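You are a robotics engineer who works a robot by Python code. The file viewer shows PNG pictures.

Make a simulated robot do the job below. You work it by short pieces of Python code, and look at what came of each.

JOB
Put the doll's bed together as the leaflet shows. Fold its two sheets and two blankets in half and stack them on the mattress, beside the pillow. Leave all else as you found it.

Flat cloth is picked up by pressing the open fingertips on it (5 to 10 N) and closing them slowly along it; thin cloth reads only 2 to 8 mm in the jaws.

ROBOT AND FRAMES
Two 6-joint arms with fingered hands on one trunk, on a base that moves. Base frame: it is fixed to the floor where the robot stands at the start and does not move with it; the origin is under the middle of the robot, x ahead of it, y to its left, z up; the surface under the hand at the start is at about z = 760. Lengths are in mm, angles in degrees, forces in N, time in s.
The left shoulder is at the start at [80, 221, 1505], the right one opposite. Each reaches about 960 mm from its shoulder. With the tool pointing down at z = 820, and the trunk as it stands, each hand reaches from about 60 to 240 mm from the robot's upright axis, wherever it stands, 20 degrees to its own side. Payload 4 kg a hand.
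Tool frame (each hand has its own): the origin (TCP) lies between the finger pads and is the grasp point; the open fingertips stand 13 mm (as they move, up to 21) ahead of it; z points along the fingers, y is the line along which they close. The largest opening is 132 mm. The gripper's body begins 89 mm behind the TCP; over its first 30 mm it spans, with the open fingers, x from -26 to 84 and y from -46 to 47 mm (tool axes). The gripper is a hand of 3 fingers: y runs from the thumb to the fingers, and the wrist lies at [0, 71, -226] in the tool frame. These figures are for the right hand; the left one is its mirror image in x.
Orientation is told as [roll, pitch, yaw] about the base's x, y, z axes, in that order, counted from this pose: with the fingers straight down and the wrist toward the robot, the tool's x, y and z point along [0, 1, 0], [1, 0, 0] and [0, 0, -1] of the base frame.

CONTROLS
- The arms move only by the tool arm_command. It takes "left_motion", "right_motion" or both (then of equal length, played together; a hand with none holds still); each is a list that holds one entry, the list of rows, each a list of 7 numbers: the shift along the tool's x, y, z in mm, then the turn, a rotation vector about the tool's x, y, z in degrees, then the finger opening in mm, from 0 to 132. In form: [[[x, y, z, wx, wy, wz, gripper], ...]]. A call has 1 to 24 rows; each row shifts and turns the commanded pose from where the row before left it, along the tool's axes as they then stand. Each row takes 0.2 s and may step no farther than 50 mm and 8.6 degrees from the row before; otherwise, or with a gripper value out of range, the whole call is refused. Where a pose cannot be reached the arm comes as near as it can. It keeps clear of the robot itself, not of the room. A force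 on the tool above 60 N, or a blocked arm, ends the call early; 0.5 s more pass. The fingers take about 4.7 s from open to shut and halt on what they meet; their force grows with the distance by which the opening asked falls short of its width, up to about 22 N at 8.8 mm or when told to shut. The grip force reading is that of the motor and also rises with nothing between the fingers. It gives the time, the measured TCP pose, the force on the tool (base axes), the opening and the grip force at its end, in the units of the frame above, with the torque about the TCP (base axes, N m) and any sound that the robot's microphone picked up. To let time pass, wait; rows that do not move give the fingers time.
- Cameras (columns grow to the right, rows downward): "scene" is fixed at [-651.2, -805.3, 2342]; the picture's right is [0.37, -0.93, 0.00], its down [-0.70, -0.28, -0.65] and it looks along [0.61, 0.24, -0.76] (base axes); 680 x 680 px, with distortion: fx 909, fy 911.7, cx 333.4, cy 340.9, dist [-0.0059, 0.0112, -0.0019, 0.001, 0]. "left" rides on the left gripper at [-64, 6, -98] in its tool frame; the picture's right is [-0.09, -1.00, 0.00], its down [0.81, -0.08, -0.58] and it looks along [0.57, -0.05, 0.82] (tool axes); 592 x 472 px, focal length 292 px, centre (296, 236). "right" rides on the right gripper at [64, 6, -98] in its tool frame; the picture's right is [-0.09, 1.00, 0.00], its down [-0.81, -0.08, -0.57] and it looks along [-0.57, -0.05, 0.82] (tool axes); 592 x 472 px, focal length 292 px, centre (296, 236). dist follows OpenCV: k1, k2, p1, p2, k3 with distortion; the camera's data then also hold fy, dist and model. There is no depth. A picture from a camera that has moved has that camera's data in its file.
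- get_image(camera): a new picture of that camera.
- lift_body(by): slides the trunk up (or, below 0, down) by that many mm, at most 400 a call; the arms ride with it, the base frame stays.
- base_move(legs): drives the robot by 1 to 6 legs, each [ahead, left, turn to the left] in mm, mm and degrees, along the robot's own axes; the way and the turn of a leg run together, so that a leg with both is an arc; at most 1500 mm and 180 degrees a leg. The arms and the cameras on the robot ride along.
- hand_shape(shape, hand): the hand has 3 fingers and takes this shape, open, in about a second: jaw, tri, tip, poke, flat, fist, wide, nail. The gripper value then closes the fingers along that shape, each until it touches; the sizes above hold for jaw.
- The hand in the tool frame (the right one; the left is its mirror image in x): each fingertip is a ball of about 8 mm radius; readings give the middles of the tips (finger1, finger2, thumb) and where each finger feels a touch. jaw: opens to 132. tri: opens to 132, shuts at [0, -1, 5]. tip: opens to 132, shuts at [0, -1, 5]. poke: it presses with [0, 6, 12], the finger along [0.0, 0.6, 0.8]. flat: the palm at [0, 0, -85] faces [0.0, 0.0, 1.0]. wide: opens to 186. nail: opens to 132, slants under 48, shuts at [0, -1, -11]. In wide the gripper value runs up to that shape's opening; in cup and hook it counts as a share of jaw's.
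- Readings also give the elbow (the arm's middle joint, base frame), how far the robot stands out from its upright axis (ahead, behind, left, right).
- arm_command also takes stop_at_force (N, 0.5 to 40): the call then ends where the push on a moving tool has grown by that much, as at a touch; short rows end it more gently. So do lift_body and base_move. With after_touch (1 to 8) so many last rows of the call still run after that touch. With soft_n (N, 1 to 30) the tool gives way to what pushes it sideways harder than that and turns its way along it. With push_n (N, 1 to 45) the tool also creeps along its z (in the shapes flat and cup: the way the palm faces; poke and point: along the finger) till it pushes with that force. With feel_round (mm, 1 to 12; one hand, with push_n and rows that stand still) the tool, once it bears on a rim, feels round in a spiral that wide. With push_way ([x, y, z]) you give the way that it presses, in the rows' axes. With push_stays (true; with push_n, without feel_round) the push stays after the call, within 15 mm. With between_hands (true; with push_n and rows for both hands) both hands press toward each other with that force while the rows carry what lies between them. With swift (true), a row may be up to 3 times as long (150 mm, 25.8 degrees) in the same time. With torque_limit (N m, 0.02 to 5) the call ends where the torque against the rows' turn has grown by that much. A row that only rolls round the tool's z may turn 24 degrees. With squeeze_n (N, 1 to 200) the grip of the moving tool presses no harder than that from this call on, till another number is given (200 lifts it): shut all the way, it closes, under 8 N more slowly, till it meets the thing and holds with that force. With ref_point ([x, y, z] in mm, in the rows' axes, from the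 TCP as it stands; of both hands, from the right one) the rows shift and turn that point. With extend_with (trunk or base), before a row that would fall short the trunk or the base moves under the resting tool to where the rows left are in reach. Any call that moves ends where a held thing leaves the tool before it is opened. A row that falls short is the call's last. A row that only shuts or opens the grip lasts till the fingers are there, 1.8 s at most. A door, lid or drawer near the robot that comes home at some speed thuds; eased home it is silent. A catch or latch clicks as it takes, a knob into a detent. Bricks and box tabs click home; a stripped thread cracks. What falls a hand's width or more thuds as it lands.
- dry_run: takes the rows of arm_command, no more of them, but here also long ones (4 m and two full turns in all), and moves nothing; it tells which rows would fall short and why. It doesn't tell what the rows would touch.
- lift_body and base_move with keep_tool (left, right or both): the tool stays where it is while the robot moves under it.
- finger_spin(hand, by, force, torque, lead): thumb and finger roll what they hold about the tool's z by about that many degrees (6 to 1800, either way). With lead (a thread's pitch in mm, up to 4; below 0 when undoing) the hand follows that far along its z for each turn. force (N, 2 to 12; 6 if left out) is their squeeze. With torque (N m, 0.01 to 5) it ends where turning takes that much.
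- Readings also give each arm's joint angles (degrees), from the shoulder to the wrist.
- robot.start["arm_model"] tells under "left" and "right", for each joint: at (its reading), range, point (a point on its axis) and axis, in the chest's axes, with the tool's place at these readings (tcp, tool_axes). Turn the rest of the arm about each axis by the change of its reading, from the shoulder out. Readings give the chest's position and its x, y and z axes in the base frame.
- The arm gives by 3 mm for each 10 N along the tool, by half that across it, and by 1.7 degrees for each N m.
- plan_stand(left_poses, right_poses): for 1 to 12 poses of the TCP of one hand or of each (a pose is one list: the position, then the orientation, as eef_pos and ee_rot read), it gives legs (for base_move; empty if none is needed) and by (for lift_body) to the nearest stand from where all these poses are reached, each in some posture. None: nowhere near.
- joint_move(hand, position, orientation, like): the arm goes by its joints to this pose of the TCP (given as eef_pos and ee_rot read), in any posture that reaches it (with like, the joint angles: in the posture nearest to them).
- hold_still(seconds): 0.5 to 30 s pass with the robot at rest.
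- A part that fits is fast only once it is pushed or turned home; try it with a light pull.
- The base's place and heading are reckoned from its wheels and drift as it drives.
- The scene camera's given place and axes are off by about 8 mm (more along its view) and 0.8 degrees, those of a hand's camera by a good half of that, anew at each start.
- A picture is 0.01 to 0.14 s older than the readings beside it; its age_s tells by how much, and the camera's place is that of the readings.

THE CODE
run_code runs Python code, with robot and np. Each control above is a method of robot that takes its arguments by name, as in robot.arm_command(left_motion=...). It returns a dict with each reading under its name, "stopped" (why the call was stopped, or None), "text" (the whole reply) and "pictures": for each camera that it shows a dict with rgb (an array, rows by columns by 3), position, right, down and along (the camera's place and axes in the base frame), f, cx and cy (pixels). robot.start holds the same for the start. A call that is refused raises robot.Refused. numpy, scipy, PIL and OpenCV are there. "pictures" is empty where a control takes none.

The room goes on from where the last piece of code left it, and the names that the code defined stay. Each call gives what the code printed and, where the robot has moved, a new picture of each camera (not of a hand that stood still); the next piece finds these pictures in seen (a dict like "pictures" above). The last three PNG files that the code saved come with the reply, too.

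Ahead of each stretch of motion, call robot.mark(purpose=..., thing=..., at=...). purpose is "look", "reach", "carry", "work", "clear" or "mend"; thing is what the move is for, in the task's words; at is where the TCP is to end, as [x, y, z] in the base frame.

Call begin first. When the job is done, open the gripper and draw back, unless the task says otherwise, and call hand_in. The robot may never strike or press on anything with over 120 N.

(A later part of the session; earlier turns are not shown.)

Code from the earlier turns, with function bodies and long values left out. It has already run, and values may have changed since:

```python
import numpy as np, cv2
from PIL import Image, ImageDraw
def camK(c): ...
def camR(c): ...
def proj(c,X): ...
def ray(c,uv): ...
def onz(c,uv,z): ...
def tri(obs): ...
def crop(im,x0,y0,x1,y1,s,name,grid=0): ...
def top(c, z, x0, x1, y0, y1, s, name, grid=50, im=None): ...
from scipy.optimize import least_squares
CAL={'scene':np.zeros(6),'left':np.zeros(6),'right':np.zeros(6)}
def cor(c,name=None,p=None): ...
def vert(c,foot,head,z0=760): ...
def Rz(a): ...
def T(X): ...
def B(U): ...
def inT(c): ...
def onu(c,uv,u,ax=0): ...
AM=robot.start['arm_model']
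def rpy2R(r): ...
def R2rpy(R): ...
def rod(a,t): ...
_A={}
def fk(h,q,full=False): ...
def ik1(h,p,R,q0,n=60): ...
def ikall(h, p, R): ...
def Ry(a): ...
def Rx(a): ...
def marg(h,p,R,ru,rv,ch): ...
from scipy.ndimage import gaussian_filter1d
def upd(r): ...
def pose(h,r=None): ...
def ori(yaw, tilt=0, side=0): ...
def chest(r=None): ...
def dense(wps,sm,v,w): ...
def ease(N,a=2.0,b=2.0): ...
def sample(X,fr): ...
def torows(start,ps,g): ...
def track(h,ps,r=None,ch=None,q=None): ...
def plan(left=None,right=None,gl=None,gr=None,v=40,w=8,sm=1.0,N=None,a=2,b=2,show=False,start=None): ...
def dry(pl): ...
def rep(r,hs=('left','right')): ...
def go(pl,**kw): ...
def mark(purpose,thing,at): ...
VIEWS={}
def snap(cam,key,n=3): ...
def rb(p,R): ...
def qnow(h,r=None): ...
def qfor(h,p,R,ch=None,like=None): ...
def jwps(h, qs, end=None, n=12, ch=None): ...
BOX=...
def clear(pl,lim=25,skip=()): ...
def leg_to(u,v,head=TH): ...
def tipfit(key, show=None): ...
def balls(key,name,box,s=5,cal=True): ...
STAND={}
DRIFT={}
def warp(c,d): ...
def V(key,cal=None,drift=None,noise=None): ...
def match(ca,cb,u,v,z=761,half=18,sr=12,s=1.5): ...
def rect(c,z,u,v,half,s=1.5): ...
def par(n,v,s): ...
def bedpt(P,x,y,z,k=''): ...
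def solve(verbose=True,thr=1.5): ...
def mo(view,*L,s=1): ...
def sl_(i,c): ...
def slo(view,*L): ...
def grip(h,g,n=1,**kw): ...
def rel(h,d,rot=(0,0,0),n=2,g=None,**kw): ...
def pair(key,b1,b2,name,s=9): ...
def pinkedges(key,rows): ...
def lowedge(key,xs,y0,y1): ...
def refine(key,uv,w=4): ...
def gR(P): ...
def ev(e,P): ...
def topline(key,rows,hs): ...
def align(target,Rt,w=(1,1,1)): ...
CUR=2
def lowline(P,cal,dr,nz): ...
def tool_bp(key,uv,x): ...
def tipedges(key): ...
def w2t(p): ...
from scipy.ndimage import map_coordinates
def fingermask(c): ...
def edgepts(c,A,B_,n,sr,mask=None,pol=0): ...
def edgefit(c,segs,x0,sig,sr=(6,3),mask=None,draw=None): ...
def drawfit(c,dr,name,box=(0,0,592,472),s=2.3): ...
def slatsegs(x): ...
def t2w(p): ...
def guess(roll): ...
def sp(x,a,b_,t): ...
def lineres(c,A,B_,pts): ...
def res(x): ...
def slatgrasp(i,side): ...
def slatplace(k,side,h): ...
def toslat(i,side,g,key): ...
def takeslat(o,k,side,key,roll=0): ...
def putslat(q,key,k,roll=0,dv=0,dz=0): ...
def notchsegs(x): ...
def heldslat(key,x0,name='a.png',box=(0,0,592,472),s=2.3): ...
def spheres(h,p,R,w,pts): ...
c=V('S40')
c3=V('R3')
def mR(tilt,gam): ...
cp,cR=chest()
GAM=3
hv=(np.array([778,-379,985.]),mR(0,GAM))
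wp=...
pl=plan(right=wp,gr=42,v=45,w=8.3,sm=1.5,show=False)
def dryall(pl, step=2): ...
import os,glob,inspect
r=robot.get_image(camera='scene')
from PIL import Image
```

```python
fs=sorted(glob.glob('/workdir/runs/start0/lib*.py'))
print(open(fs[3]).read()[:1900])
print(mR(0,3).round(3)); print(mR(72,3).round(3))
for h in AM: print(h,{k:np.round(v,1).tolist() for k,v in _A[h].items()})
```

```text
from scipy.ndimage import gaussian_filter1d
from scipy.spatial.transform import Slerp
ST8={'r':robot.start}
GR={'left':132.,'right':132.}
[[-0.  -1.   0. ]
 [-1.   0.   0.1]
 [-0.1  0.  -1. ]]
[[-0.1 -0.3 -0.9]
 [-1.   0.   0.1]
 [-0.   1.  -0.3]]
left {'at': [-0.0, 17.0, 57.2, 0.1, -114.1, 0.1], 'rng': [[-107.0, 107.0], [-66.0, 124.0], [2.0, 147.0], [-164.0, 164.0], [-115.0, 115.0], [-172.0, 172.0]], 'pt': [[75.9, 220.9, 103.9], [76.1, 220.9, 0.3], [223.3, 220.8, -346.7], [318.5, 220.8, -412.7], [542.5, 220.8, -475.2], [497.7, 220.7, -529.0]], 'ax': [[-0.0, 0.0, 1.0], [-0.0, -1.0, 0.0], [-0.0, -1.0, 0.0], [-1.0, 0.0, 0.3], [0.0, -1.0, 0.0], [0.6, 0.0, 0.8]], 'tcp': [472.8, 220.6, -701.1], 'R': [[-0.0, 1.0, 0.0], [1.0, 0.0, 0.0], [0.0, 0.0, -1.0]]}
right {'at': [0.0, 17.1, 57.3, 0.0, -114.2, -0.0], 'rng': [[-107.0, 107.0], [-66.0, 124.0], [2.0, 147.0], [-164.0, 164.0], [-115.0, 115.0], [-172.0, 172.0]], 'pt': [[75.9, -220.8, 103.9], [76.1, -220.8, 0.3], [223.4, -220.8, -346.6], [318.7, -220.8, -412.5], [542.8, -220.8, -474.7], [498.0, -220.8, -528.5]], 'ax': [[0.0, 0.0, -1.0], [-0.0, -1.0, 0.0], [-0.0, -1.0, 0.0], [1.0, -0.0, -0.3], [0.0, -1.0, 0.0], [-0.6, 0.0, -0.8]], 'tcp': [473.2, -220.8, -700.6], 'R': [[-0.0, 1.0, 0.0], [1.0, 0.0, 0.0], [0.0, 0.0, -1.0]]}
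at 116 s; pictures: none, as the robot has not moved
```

```python
q0=qnow('right'); print(q0)
hov=(w2t([778,-379,990]),mR(0,3))
q1=qfor('right',*hov); print(q1.round(), ikall('right',chest()[1].T@(hov[0]-chest()[0]),chest()[1].T@hov[1]))
p0,R0_=pose('right')
wa=(p0+[8,-28,62],ori(-82,8,10))
qa=qfor('right',*wa,like=q0); print(qa.round())
def fkT(h,q):
    cp,cR=chest(); p,R=fk(h,q); return cR@p+cp,cR@R
for t in np.linspace(0,1,11):
    q=qa+(q1-qa)*t; p,R=fkT('right',q); print(round(t,1),q.round(),p.round(),R[:,2].round(2))
```

```text
[-27.2  -9.1 104.4  46.6 -72.6 112.3]
[ -10.   45.   56.   -4.  -61. -169.] [(np.float64(3.4142131654217565), array([  -9.6,   44.5,   55.8,   -4.4,  -60.6, -168.6])), (np.float64(-11.61406852303844), array([ -9.6,  44.5,  55.8, 175.6,  60.6,  11.4]))]
[-24. -11. 117.  44. -82. 107.]
0.0 [-24. -11. 117.  44. -82. 107.] [ 379. -264.  902.] [ 0.1  0.2 -1. ]
0.1 [-23.  -6. 111.  39. -80.  79.] [ 473. -262.  908.] [ 0.5  0.2 -0.9]
0.2 [-21.  -0. 105.  34. -78.  52.] [ 554. -254.  931.] [ 0.7  0.2 -0.7]
0.3 [-20.   5.  99.  29. -75.  24.] [ 616. -239.  962.] [ 0.8  0.4 -0.4]
0.4 [-18.  11.  93.  25. -73.  -3.] [ 658. -220.  989.] [ 0.8  0.5 -0.3]
0.5 [-17.  17.  86.  20. -71. -31.] [ 683. -204. 1004.] [ 0.7  0.7 -0.2]
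0.6 [-15.  22.  80.  15. -69. -58.] [ 698. -199. 1005.] [ 0.5  0.8 -0.3]
0.7 [-14.  28.  74.  10. -67. -86.] [ 709. -213.  994.] [ 0.3  0.8 -0.5]
0.8 [ -13.   33.   68.    5.  -65. -114.] [ 724. -249.  981.] [ 0.1  0.7 -0.7]
0.9 [ -11.   39.   62.    0.  -63. -141.] [ 746. -307.  976.] [ 0.   0.4 -0.9]
1.0 [ -10.   45.   56.   -4.  -61. -169.] [ 777. -380.  990.] [-0.   0.1 -1. ]
at 116 s; pictures: none, as the robot has not moved
```

```python
qs=[qa]
for t in np.linspace(0,1,9)[1:]:
    q=qa+(q1-qa)*t; q[5]=qa[5]+(q1[5]-qa[5])*(1-(1-t)**1.35); q[2]+=9*np.sin(np.pi*t); q[1]-=2*np.sin(np.pi*t); qs.append(q)
wps=[wa]+jwps('right',qs,end=hov,n=3)
plm=plan(right=wps,gr=44,v=42,w=8.2,sm=.7,show=True); clear(plm,60); dryall(plm)
print()
for p,t in [((782,-380,922),0),((782,-380,970),0),((760,-380,1040),0),((700,-378,1090),0),((600,-378,1100),0),((450,-378,1100),0),((400,-378,1100),0),((440,-378,1080),20),((420,-372,1020),30),((425,-372,960),45),((436,-372,920),60),((440,-372,888),73)]:
    cp,cR=chest(); o=ikall('right',cR.T@(np.array(p)-cp),cR.T@mR(t,3)); print(p,t,[(round(m),q.round().tolist()) for m,q in o[:1]])
```

```text
right N 39 step 31.7 8.1 ikerr 0.1 margins [ 80.  55.  31. 118.  34.   3.] dq 8.0 qend [ -10.   45.   56.   -4.  -61. -169.]
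   [ 373. -240.  850.] [-27.  -9. 106.  46. -74. 111.] 0 elbow [  62. -507. 1054.] wrist [ 370. -352. 1058.]
   [ 378. -251.  876.] [-26. -10. 112.  45. -78. 109.] 0 elbow [  55. -510. 1055.] wrist [ 365. -361. 1085.]
   [ 390. -261.  899.] [-25. -11. 116.  43. -81. 104.] 0 elbow [  53. -510. 1055.] wrist [ 362. -369. 1108.]
   [ 412. -263.  908.] [-24. -10. 116.  42. -81.  96.] 0 elbow [  57. -508. 1055.] wrist [ 367. -369. 1114.]
   [ 435. -261.  914.] [-24.  -9. 116.  41. -81.  88.] 0 elbow [  64. -505. 1054.] wrist [ 374. -369. 1116.]
   [ 457. -259.  922.] [-23.  -8. 115.  40. -80.  81.] 0 elbow [  70. -502. 1054.] wrist [ 380. -368. 1118.]
   [ 478. -257.  931.] [-23.  -7. 114.  39. -80.  73.] 0 elbow [  76. -499. 1054.] wrist [ 387. -367. 1120.]
   [ 498. -254.  941.] [-23.  -6. 113.  38. -79.  65.] 0 elbow [  83. -496. 1054.] wrist [ 394. -366. 1121.]
   [ 516. -250.  952.] [-22.  -5. 113.  37. -79.  57.] 0 elbow [  90. -494. 1054.] wrist [ 401. -365. 1123.]
   [ 533. -246.  963.] [-22.  -3. 112.  36. -79.  49.] 0 elbow [  96. -491. 1054.] wrist [ 408. -364. 1125.]
   [ 549. -241.  975.] [-22.  -2. 111.  35. -78.  41.] 0 elbow [ 103. -488. 1054.] wrist [ 416. -364. 1127.]
   [ 563. -236.  987.] [-21.  -1. 110.  34. -78.  33.] 0 elbow [ 111. -486. 1055.] wrist [ 423. -363. 1129.]
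   [ 575. -230.  999.] [-21.  -0. 109.  33. -77.  26.] 0 elbow [ 118. -483. 1056.] wrist [ 431. -362. 1132.]
   [ 586. -224. 1010.] [-21.   1. 108.  32. -77.  18.] 0 elbow [ 125. -480. 1057.] wrist [ 439. -362. 1134.]
   [ 595. -218. 1021.] [-20.   2. 107.  30. -76.  10.] 0 elbow [ 133. -478. 1058.] wrist [ 447. -362. 1136.]
   [ 603. -212. 1030.] [-20.   4. 106.  29. -76.   2.] 0 elbow [ 141. -475. 1059.] wrist [ 455. -361. 1138.]
   [ 610. -206. 1038.] [-20.   5. 105.  28. -75.  -6.] 0 elbow [ 149. -473. 1060.] wrist [ 464. -361. 1141.]
   [ 616. -201. 1045.] [-19.   6. 104.  27. -74. -14.] 0 elbow [ 156. -471. 1062.] wrist [ 472. -361. 1143.]
   [ 620. -195. 1051.] [-19.   8. 102.  26. -74. -22.] 0 elbow [ 165. -469. 1064.] wrist [ 481. -361. 1146.]
   [ 625. -191. 1054.] [-18.   9. 101.  25. -73. -30.] 0 elbow [ 173. -466. 1066.] wrist [ 490. -361. 1148.]
   [ 629. -187. 1055.] [-18.  10. 100.  23. -73. -38.] 0 elbow [ 182. -464. 1069.] wrist [ 500. -361. 1151.]
   [ 632. -184. 1056.] [-18.  12.  98.  22. -72. -46.] 0 elbow [ 191. -462. 1072.] wrist [ 509. -361. 1153.]
   [ 636. -183. 1054.] [-17.  13.  97.  21. -72. -54.] 0 elbow [ 200. -460. 1075.] wrist [ 519. -361. 1156.]
   [ 639. -182. 1051.] [-17.  15.  95.  20. -71. -61.] 0 elbow [ 209. -458. 1078.] wrist [ 529. -362. 1159.]
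   [ 644. -183. 1047.] [-16.  16.  93.  18. -71. -69.] 0 elbow [ 219. -456. 1082.] wrist [ 540. -362. 1162.]
   [ 648. -186. 1041.] [-16.  18.  91.  17. -70. -77.] 0 elbow [ 228. -455. 1086.] wrist [ 551. -363. 1164.]
   [ 654. -191. 1034.] [-16.  20.  90.  16. -69. -85.] 0 elbow [ 238. -453. 1090.] wrist [ 561. -363. 1167.]
   [ 659. -198. 1027.] [-15.  21.  88.  14. -69. -93.] 0 elbow [ 248. -452. 1095.] wrist [ 572. -364. 1170.]
   [ 666. -206. 1019.] [ -15.   23.   85.   13.  -68. -101.] 0 elbow [ 258. -450. 1101.] wrist [ 584. -365. 1173.]
   [ 674. -217. 1011.] [ -14.   25.   83.   11.  -68. -109.] 0 elbow [ 269. -449. 1107.] wrist [ 596. -366. 1177.]
   [ 683. -230. 1003.] [ -14.   27.   81.   10.  -67. -117.] 0 elbow [ 280. -448. 1114.] wrist [ 608. -368. 1180.]
   [ 693. -244.  997.] [ -13.   29.   78.    8.  -66. -124.] 0 elbow [ 290. -447. 1121.] wrist [ 620. -370. 1184.]
   [ 704. -261.  991.] [ -13.   31.   75.    6.  -66. -132.] 0 elbow [ 302. -447. 1129.] wrist [ 633. -372. 1187.]
   [ 716. -281.  986.] [ -12.   33.   72.    5.  -65. -140.] 0 elbow [ 314. -446. 1138.] wrist [ 646. -374. 1191.]
   [ 728. -301.  983.] [ -12.   35.   69.    3.  -64. -147.] 0 elbow [ 326. -446. 1148.] wrist [ 659. -377. 1196.]
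   [ 743. -325.  982.] [ -11.   38.   65.    1.  -63. -155.] 0 elbow [ 339. -446. 1160.] wrist [ 674. -381. 1202.]
   [ 760. -352.  985.] [ -10.   41.   61.   -2.  -62. -162.] 0 elbow [ 354. -447. 1175.] wrist [ 691. -386. 1208.]
   [ 773. -372.  989.] [ -10.   44.   57.   -4.  -61. -167.] 0 elbow [ 365. -448. 1187.] wrist [ 703. -390. 1214.]
   [ 777. -379.  990.] [ -10.   45.   56.   -4.  -61. -169.] 0 elbow [ 368. -448. 1191.] wrist [ 707. -391. 1215.]
right clearance {'wall': (18, 'finger', 38), 'postHF': (34, 'finger', 7), 'mattress': (31, 'finger', 35), 'hboard': (14, 'finger', 0), 'slats': (4, 'finger', 0)}
arm to arm (154, 'finger', 'finger', 7)
['every row is in reach']

(782, -380, 922) 0 [(5, [-9.0, 46.0, 41.0, -5.0, -48.0, -167.0])]
(782, -380, 970) 0 [(4, [-9.0, 45.0, 51.0, -4.0, -57.0, -168.0])]
(760, -380, 1040) 0 [(3, [-10.0, 43.0, 68.0, -4.0, -71.0, -169.0])]
(700, -378, 1090) 0 [(3, [-11.0, 37.0, 88.0, -5.0, -85.0, -169.0])]
(600, -378, 1100) 0 [(4, [-13.0, 25.0, 111.0, -6.0, -96.0, -168.0])]
(450, -378, 1100) 0 [(6, [-20.0, 8.0, 137.0, -11.0, -106.0, -166.0])]
(400, -378, 1100) 0 [(2, [-23.0, 2.0, 145.0, -13.0, -109.0, -164.0])]
(440, -378, 1080) 20 [(-5, [-16.0, 15.0, 125.0, -4.0, -120.0, -165.0])]
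(420, -372, 1020) 30 [(-3, [-16.0, 11.0, 116.0, -1.0, -118.0, -162.0])]
(425, -372, 960) 45 [(-1, [-14.0, 15.0, 97.0, 4.0, -116.0, -162.0])]
(436, -372, 920) 60 [(1, [-12.0, 23.0, 72.0, 7.0, -114.0, -164.0])]
(440, -372, 888) 73 [(6, [-12.0, 34.0, 42.0, 9.0, -108.0, -166.0])]
at 116 s; pictures: scene
```

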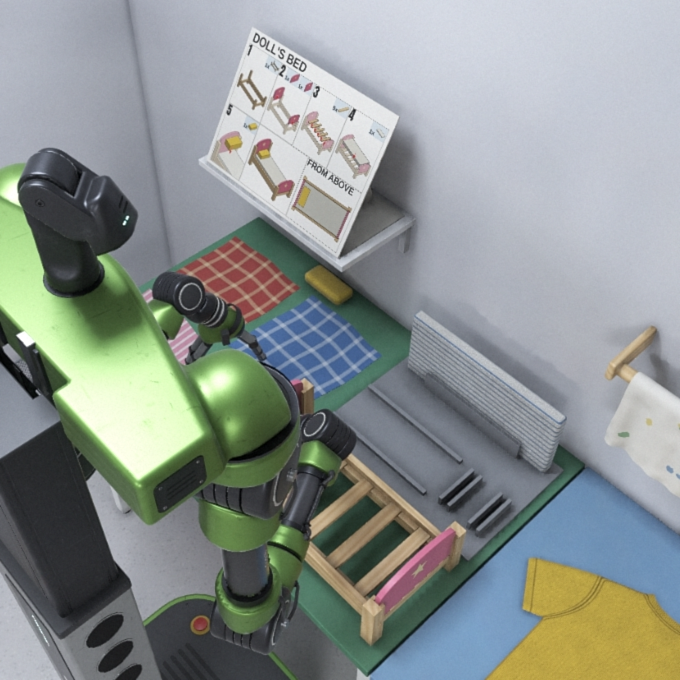

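```python
n=len(plm['right']['rows'])
plm=plan(right=wps,gr=[31]*3+[42]*(n-3),v=42,w=8.2,sm=.7,N=n)
mark('reach','mattress',[782,-380,925])
r=go(plm)
c=snap('right','m1'); STAND['m1']=CUR; snap('scene','sm1')
crop(c['rgb'],0,0,592,472,2.2,'a.png',40)
```

```text
right N 39 step 31.7 8.1 ikerr 0.1 margins [ 80.  55.  31. 118.  34.   3.] dq 8.0 qend [ -10.   45.   56.   -4.  -61. -169.]
right T [ 776.8 -380.9  991.6] rpy [ -2.9   0.2 179.7] F [-0.3  0.1 -0.2] M [-16. -62. -10.] w 41.1 gf 0.0 q [-9.6, 43.3, 0.0, 58.9, -4.7, -62.0, -168.4]
t 125.0 stopped: None chest z 1430.4 {"right joints allow a turn about the tool's z of": [70.0, 0.0]}
at 125 s; pictures: scene, right, a.png
```

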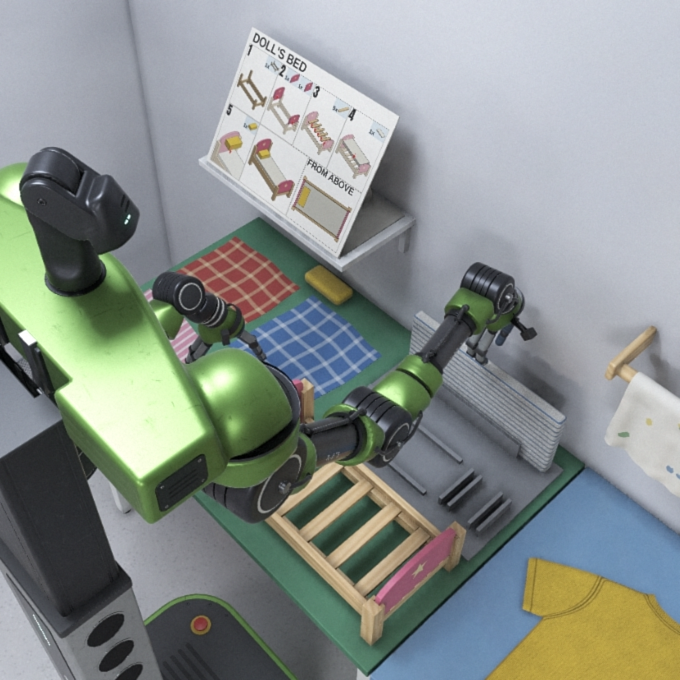

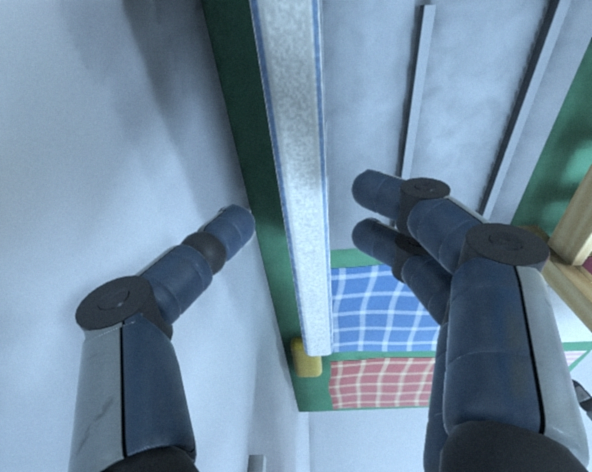

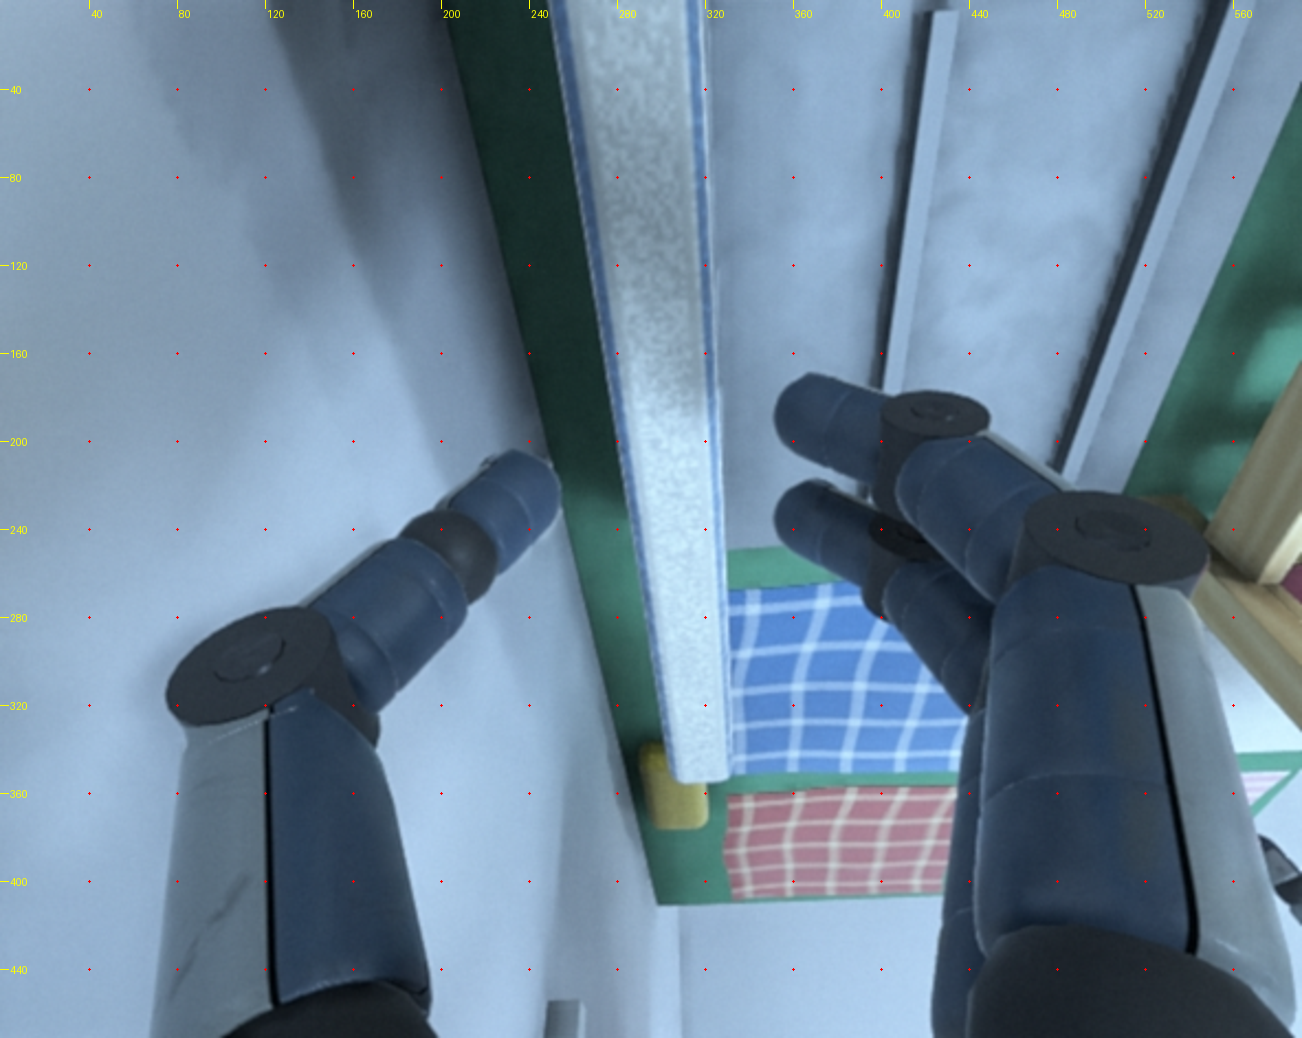

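```python
from scipy.spatial import ConvexHull
print([k for k in VIEWS if VIEWS[k]['name']=='scene'])
def rbox_pts(x,Rb,hs,r,n=200):
    i=np.arange(n)+.5; ph=np.arccos(1-2*i/n); th=np.pi*(1+5**.5)*i
    S=np.c_[np.cos(th)*np.sin(ph),np.sin(th)*np.sin(ph),np.cos(ph)]
    Cn=np.array([[a,b,c] for a in(-1,1) for b in(-1,1) for c in(-1,1)])*(np.array(hs)-r)
    return (Cn@Rb.T+x),S*r
def silh(c,x,Rb,hs,r):
    C,S=rbox_pts(x,Rb,hs,r); X=(C[:,None]+S[None]).reshape(-1,3)
    # clip to the front of the camera
    d=(X-c['position'])@c['along']
    if d.min()<15:
        h=ConvexHull(X); E={tuple(sorted((s[i],s[(i+1)%3]))) for s in h.simplices for i in range(3)}
        add=[X[a]+(X[b]-X[a])*(15-d[a])/(d[b]-d[a]) for a,b in E if (d[a]-15)*(d[b]-15)<0]
        X=np.r_[X[d>=15],np.array(add)]
    uv=proj(c,X); h=ConvexHull(uv); return uv[h.vertices],h.equations
def drawsil(c,poly,box,s,name,pts=None):
    I=crop(c['rgb'],*box,s,None,grid=10 if s>4 else 40); D=ImageDraw.Draw(I)
    D.line([tuple(q) for q in (np.r_[poly,poly[:1]]-box[:2]+.5)*s],fill=(255,0,255))
    for u in (pts if pts is not None else []):
        x,y=(u-box[:2]+.5)*s; D.ellipse([x-2,y-2,x+2,y+2],outline=(255,255,0))
    if name: I.save(name)
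    return I
xm=np.array([782,-380.5,851.5]); hs=[13,191.5,85.5]
c=V('m1'); drawsil(c,silh(c,xm,np.eye(3),hs,5)[0],(200,0,400,400),2.8,'a.png')
c=V('sm1'); drawsil(c,silh(c,xm,np.eye(3),hs,5)[0],(395,300,580,485),6,'b.png')
```

```text
['S0', 'S1', 'S2', 'S14', 'S15', 'S16', 'S17', 'S22', 'S23', 'S24', 'S40', 'sm1']
at 125 s; pictures: a.png, b.png
```

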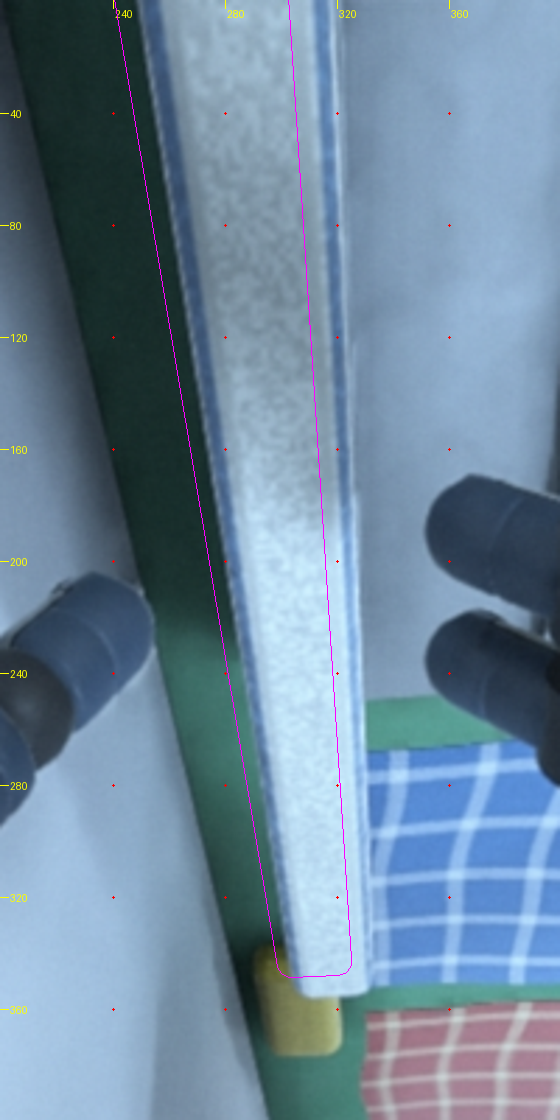

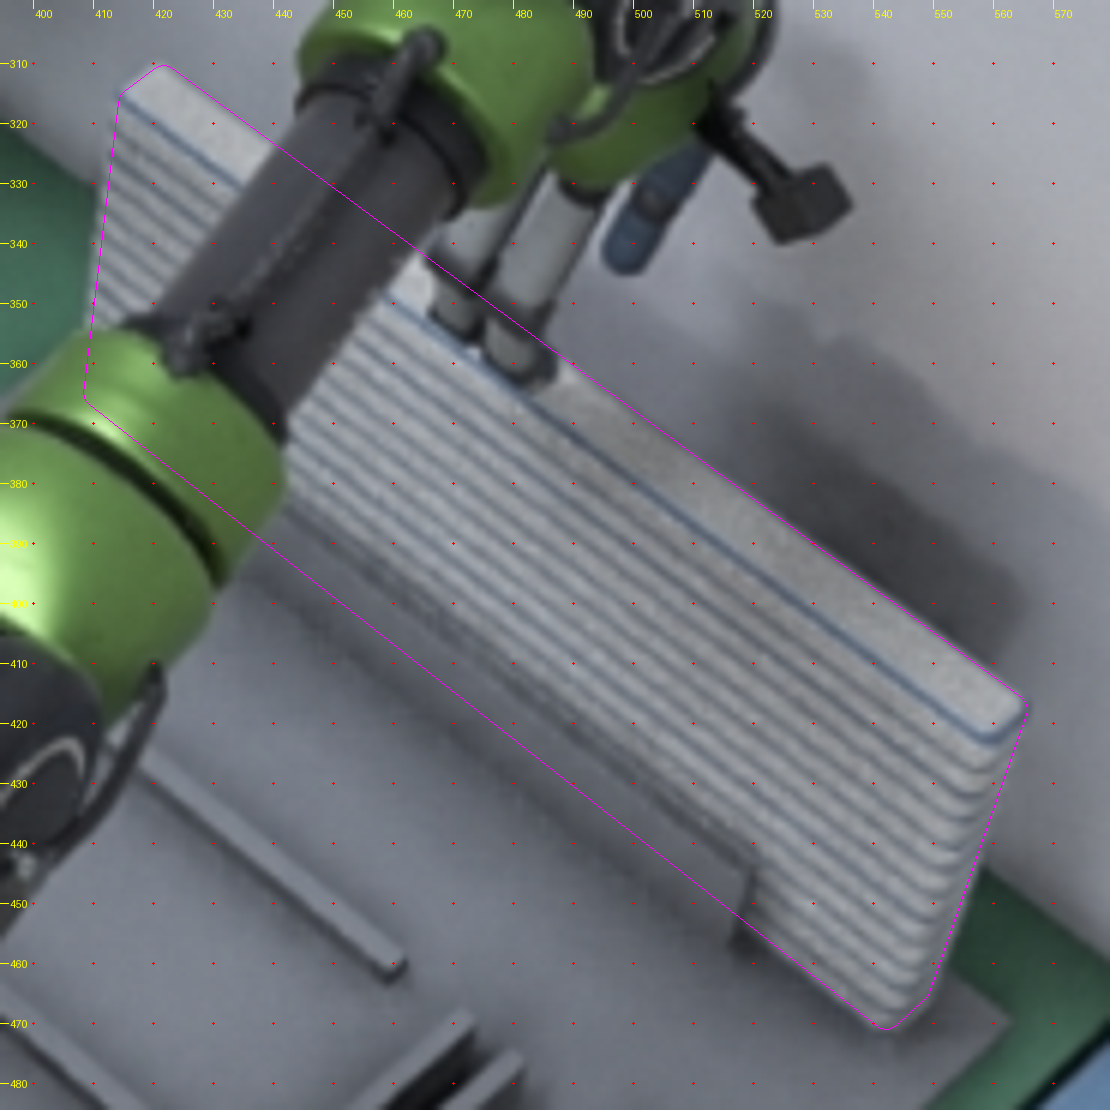

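```python
def silpts(c,poly,sr,step,keep=lambda u:True,thr=5):
    out=[]; s=np.arange(-sr-1,sr+1.01,.25); H,W=c['rgb'].shape[:2]
    for a,b in zip(poly,np.roll(poly,-1,0)):
        L=np.linalg.norm(b-a)
        if L<3: continue
        d=(b-a)/L; nn=np.array([d[1],-d[0]])
        for t in np.arange(min(step,L)/2,min(L,5000),step):
            u=a+d*t
            if not(sr+2<u[0]<W-sr-3 and sr+2<u[1]<H-sr-3) or not keep(u): continue
            pr=np.mean([[map_coordinates(c['rgb'][...,k],(u+o*d+np.outer(s,nn))[:,::-1].T,order=1) for k in range(3)] for o in (-1.5,0,1.5)],0)
            g=np.linalg.norm(gaussian_filter1d(pr,3,axis=1,order=1,mode='nearest'),axis=0)*4; g[:4]=0; g[-4:]=0; i=g.argmax()
            if g[i]>thr and 4<i<len(s)-5: out.append(u+s[i]*nn)
    return np.array(out)
def mpose(x): return x[:3],Rz(x[3])@Ry(x[4]),[x[5],x[6],x[7]],x[8]
def silres(c,pts,*m):
    _,eq=silh(c,*m); return (pts@eq[:,:2].T+eq[:,2]).max(1)
cs=V('S40'); ch_=V('m1')
x=np.array([777,-380.5,854.5,0,0,13,191.5,88,5.]); x0=x.copy()
for sr in (5,3,2):
    ps_=silpts(cs,silh(cs,*mpose(x))[0],min(sr,2.5),3,keep=lambda u:not(425<u[0]<524 and u[1]>370+ (u[0]-425)*.72))
    ph_=silpts(ch_,silh(ch_,*mpose(x))[0],sr,6,keep=lambda u: u[0]<290 or u[1]>250 or (u[0]<312 and u[1]>200))
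    f=lambda y:np.r_[silres(cs,ps_,*mpose(y))/.4,silres(ch_,ph_,*mpose(y))/.7,(y-x0)/[8,8,8,1,1,2,5,5,3],(y[2]-y[7]-766)/1.5]
    so=least_squares(f,x,loss='soft_l1',diff_step=1e-4,x_scale=[1,1,1,.3,.3,1,1,1,1]); x=so.x; print(x.round(1),len(ps_),len(ph_),so.cost)
drawsil(ch_,silh(ch_,*mpose(x))[0],(200,0,400,400),2.8,'a.png',ph_); drawsil(cs,silh(cs,*mpose(x))[0],(395,300,580,485),6,'b.png',ps_)
XM=x.copy()
```

```text
[ 777.  -382.2  857.     0.4   -0.1   13.3  195.5   90.2   13.8] 105 77 155.14300195500994
[ 777.1 -382.1  856.9    0.2   -0.4   12.7  195.8   90.2   13.7] 99 68 31.113325957769362
[ 777.3 -382.   856.8    0.2   -0.5   12.3  195.9   90.2   13.5] 98 81 19.10653764447684
at 125 s; pictures: a.png, b.png
```

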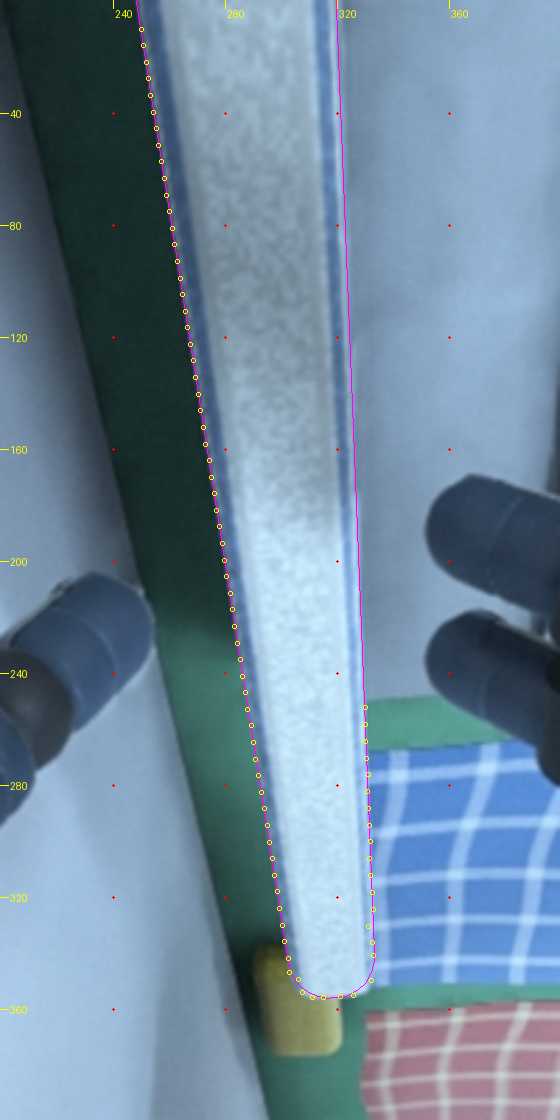

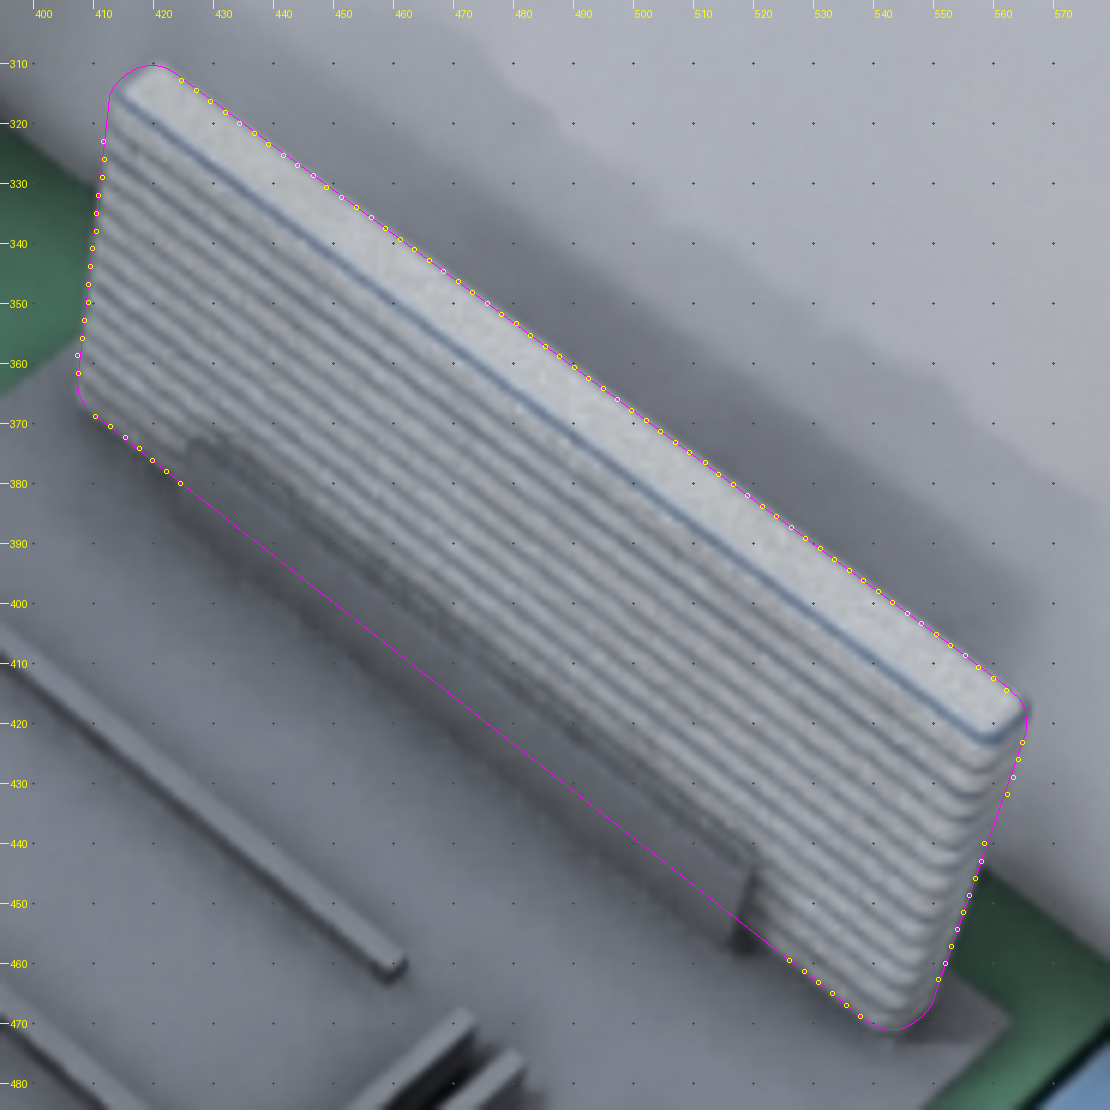

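```python
def silpts(c,poly,sr,step,keep=lambda u:True,thr=5):
    out=[]; s=np.arange(-sr-1,sr+1.01,.25); H,W=c['rgb'].shape[:2]
    for a,b in zip(poly,np.roll(poly,-1,0)):
        L=np.linalg.norm(b-a)
        if L<.25: continue
        d=(b-a)/L; nn=np.array([d[1],-d[0]])
        for t in np.arange(min(step,L)/2,min(L,5000),step):
            u=a+d*t
            if not(sr+2<u[0]<W-sr-3 and sr+2<u[1]<H-sr-3) or not keep(u): continue
            pr=np.mean([[map_coordinates(c['rgb'][...,k],(u+o*d+np.outer(s,nn))[:,::-1].T,order=1) for k in range(3)] for o in ((-1.5,0,1.5) if L>4 else (0,))],0)
            g=np.linalg.norm(gaussian_filter1d(pr,3,axis=1,order=1,mode='nearest'),axis=0)*4; g[:4]=0; g[-4:]=0; i=g.argmax()
            if g[i]>thr and 4<i<len(s)-5: out.append(u+s[i]*nn)
    return np.array(out)
for rr in (3,5,7):
  x=np.array([777,-381,854.5,0,0,13,192,88,rr]); x0=x.copy()
  for sr in (5,3,2):
    ps_=silpts(cs,silh(cs,*mpose(x))[0],min(sr,2.),3,keep=lambda u:not(425<u[0]<524 and u[1]>370+ (u[0]-425)*.72),thr=3)
    ph_=silpts(ch_,silh(ch_,*mpose(x))[0],sr,6,keep=lambda u: u[0]<290 or u[1]>250 or (u[0]<312 and u[1]>200))
    f=lambda y:np.r_[silres(cs,ps_,*mpose(y))/.4,silres(ch_,ph_,*mpose(y))/.7,(y-x0)/[8,8,8,1,1,2,5,5,.05],(y[2]-y[7]-766)/1.5]
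    so=least_squares(f,x,loss='soft_l1',diff_step=1e-4,x_scale=[1,1,1,.3,.3,1,1,1,1]); x=so.x
  print(x.round(1),len(ps_),len(ph_),so.cost)
  if rr==5:
    XM=x.copy(); drawsil(ch_,silh(ch_,*mpose(x))[0],(270,280,360,380),9,'a.png',ph_); drawsil(cs,silh(cs,*mpose(x))[0],(395,300,580,485),6,'b.png',ps_)
```

```text
[ 777.  -383.2  857.4    0.2   -0.3   14.3  191.3   83.1    3. ] 134 85 51.57198600033627
[ 777.5 -382.6  856.6    0.2    0.4   12.9  193.    85.1    5. ] 130 77 42.85721152638035
[ 776.9 -382.9  857.4    0.2   -0.2   14.5  193.    85.4    7. ] 132 83 40.065014719553496
at 125 s; pictures: a.png, b.png
```

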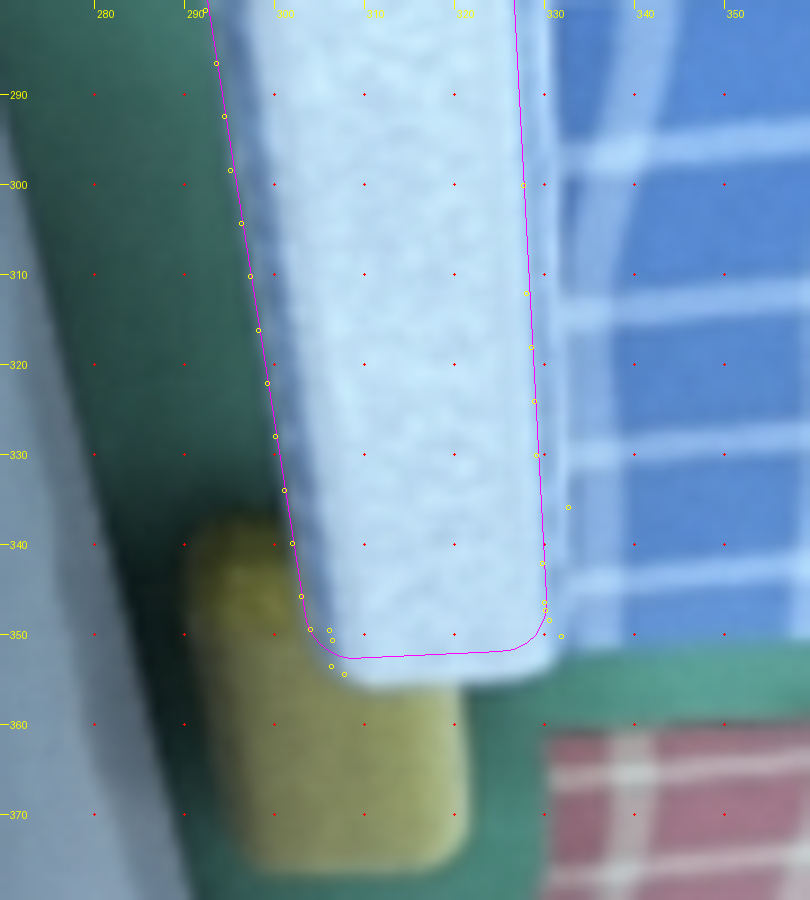

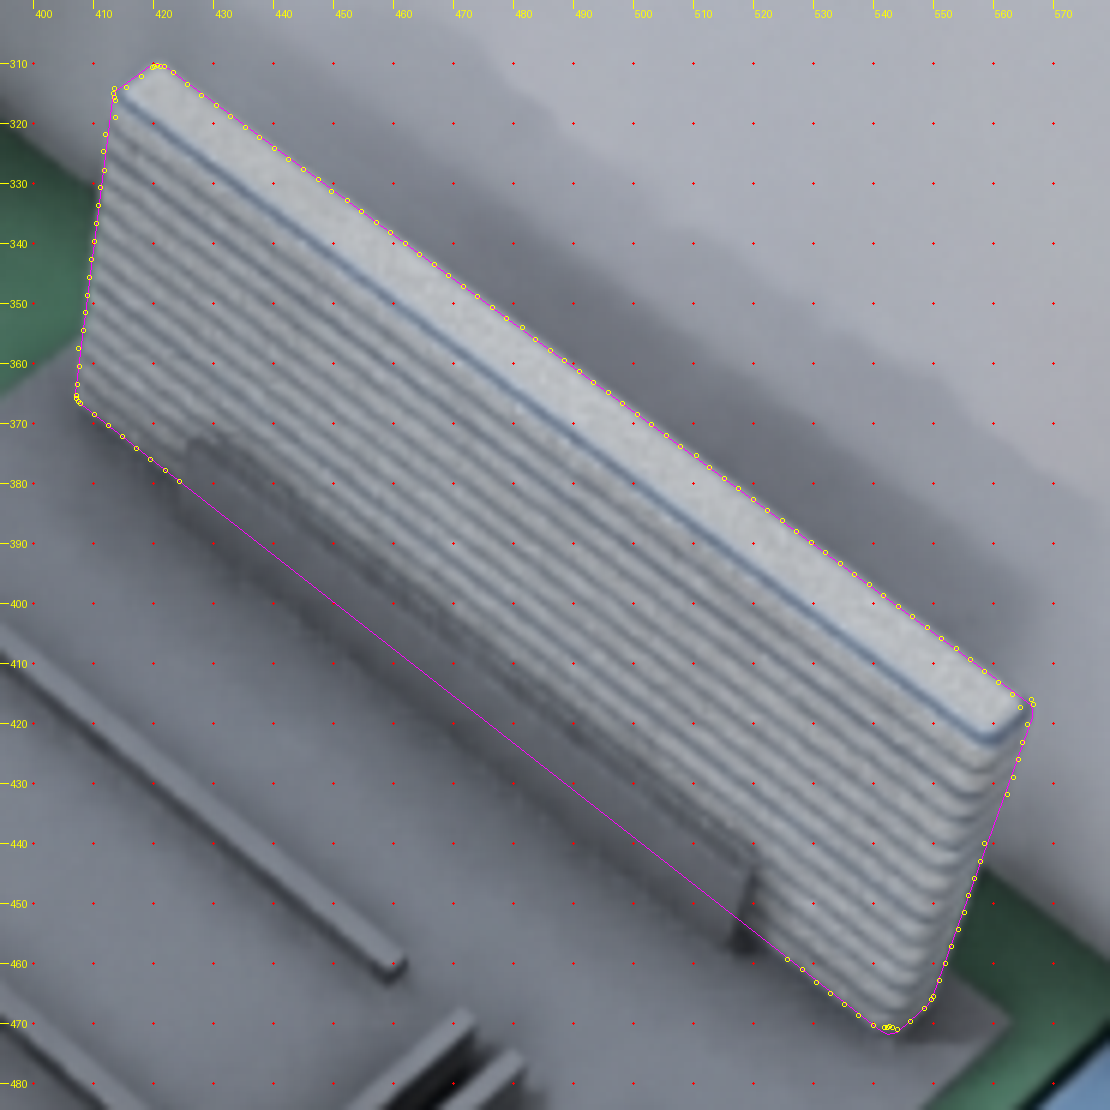

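```python
cs=V('sm1')
for u,v in [(720,-70),(660,-70),(700,0),(650,20),(700,80),(700,220),(700,300),(700,370)]:
    m=match(cs,ch_,u,v,z=761,half=28,sr=16); 
    print(u,v,None if m is None else (round(m[0],2),(m[1]-[u,v,761]).round(1), (proj(ch_,m[1])-proj(ch_,[u,v,761])).round(1)))
a=top(cs,762,480,880,-420,450,1.2,None); b=top(ch_,762,480,880,-420,450,1.2,None)
I=Image.new('RGB',(a.width,a.height*2)); I.paste(a,(0,0)); I.paste(b,(0,a.height)); I.save('a.png')
print(CAL, DRIFT)
```

```text
720 -70 (np.float32(0.99), array([-0.6,  1.3,  0. ]), array([[0.4, 0.5]]))
660 -70 (np.float32(0.54), array([0.9, 2.9, 0. ]), array([[-0.7,  1.2]]))
700 0 (np.float32(0.99), array([-0.2,  1. ,  0. ]), array([[0.1, 0.3]]))
650 20 (np.float32(0.99), array([0.2, 0.7, 0. ]), array([[-0.1,  0.2]]))
700 80 (np.float32(0.99), array([-0.2,  0.8,  0. ]), array([[0.1, 0.2]]))
700 220 (np.float32(0.98), array([-0.1, -0.3,  0. ]), array([[ 0. , -0.1]]))
700 300 (np.float32(0.97), array([-0.2, -0.6,  0. ]), array([[ 0.1, -0.1]]))
700 370 (np.float32(0.97), array([-0.1, -0.8,  0. ]), array([[ 0.1, -0.1]]))
{'scene': array([ 4.3, -1.4, -4.2,  0.2,  0.2, -1. ]), 'left': array([ 4.7, -0.2,  2.5,  0.3,  0.5,  0.1]), 'right': array([-1.1, -0.2, -4.3, -0.5, -0.3, -0.1])} {0: array([-1.2, -2.9,  0.1]), 1: array([0., 0., 0.]), 2: array([0.5, 0.4, 0. ])}
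at 125 s; pictures: a.png
```

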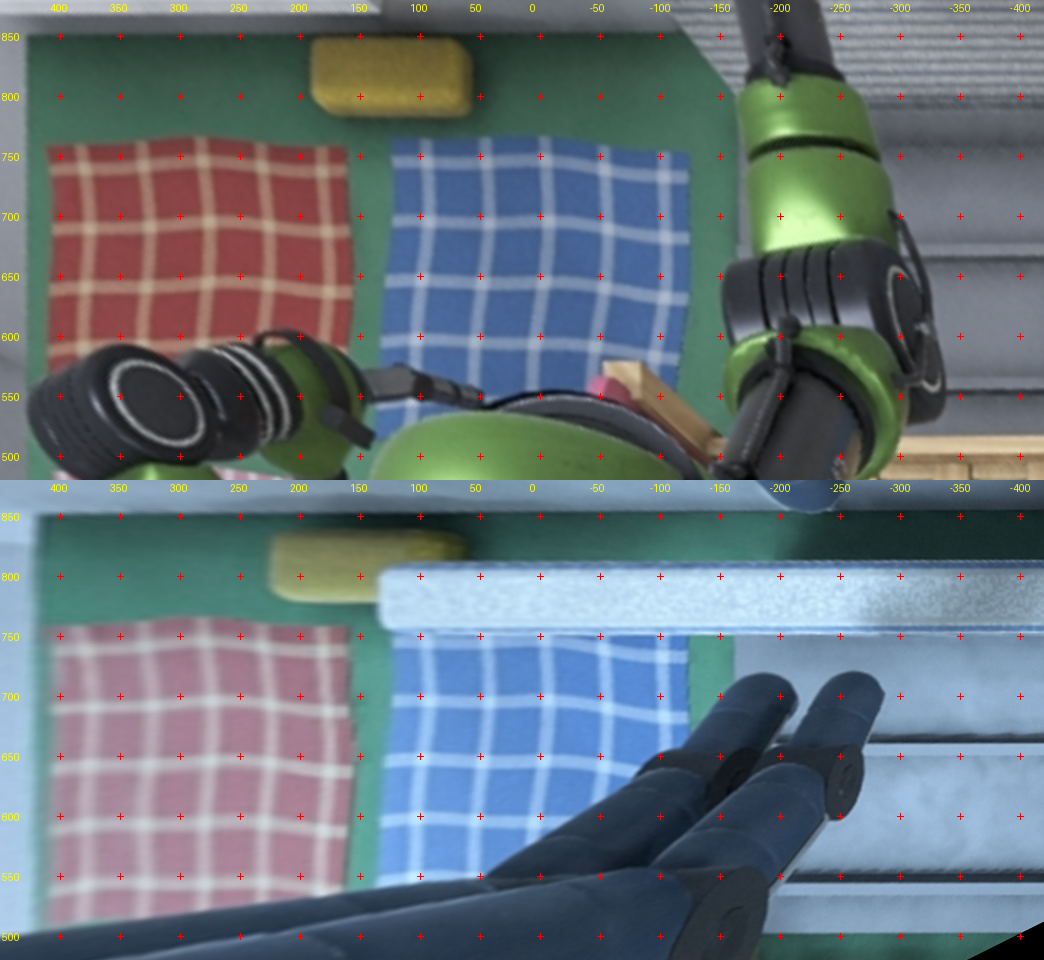

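```python
cs=V('S40')
man=np.array([(310,355.5),(314,355.6),(318,355.4),(322,355.1),(326,354.8),(332.6,336),(332.3,320),(331.9,300),(331.4,285),(331.5,351.5),(306.5,353.5)])
for rr in (3,5,7):
  x=np.array([776,-383,858,0.2,0,14.3,193,87,rr]); x0=x.copy()
  for sr in (4,3,2):
    ps_=silpts(cs,silh(cs,*mpose(x))[0],min(sr,2.),3,keep=lambda u:not(425<u[0]<524 and u[1]>370+ (u[0]-425)*.72),thr=3)
    ph_=np.r_[silpts(ch_,silh(ch_,*mpose(x))[0],sr,12,keep=lambda u: u[0]<290 or (u[0]<312 and 345>u[1]>200)),man,man]
    f=lambda y:np.r_[silres(cs,ps_,*mpose(y))/.4,silres(ch_,ph_,*mpose(y))/.7,(y-x0)/[8,8,8,1,1.5,2,5,5,.05],(y[2]-y[7]-768)/5]
    so=least_squares(f,x,loss='soft_l1',diff_step=1e-4,x_scale=[1,1,1,.3,.3,1,1,1,1]); x=so.x
  print(x.round(1),len(ps_),len(ph_),round(so.cost),'top',(x[:3]+mpose(x)[1]@[0,0,x[7]]).round(1),'bottom z',round(x[2]-x[7],1))
  if rr==5:
    XM=x.copy(); drawsil(ch_,silh(ch_,*mpose(x))[0],(230,0,360,380),3,'a.png',ph_); drawsil(cs,silh(cs,*mpose(x))[0],(395,300,580,485),6,'b.png')
```

```text
[ 777.1 -382.9  857.6    0.2   -0.4   14.1  191.7   84.     3. ] 131 49 83 top [ 776.5 -382.9  941.6] bottom z 773.6
[ 777.3 -382.5  857.3    0.2   -0.5   14.2  192.5   85.2    5. ] 127 50 67 top [ 776.5 -382.5  942.5] bottom z 772.2
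[ 777.  -382.5  857.6    0.2   -0.3   14.3  193.3   86.1    7. ] 132 51 55 top [ 776.5 -382.5  943.7] bottom z 771.5
at 125 s; pictures: a.png, b.png
```

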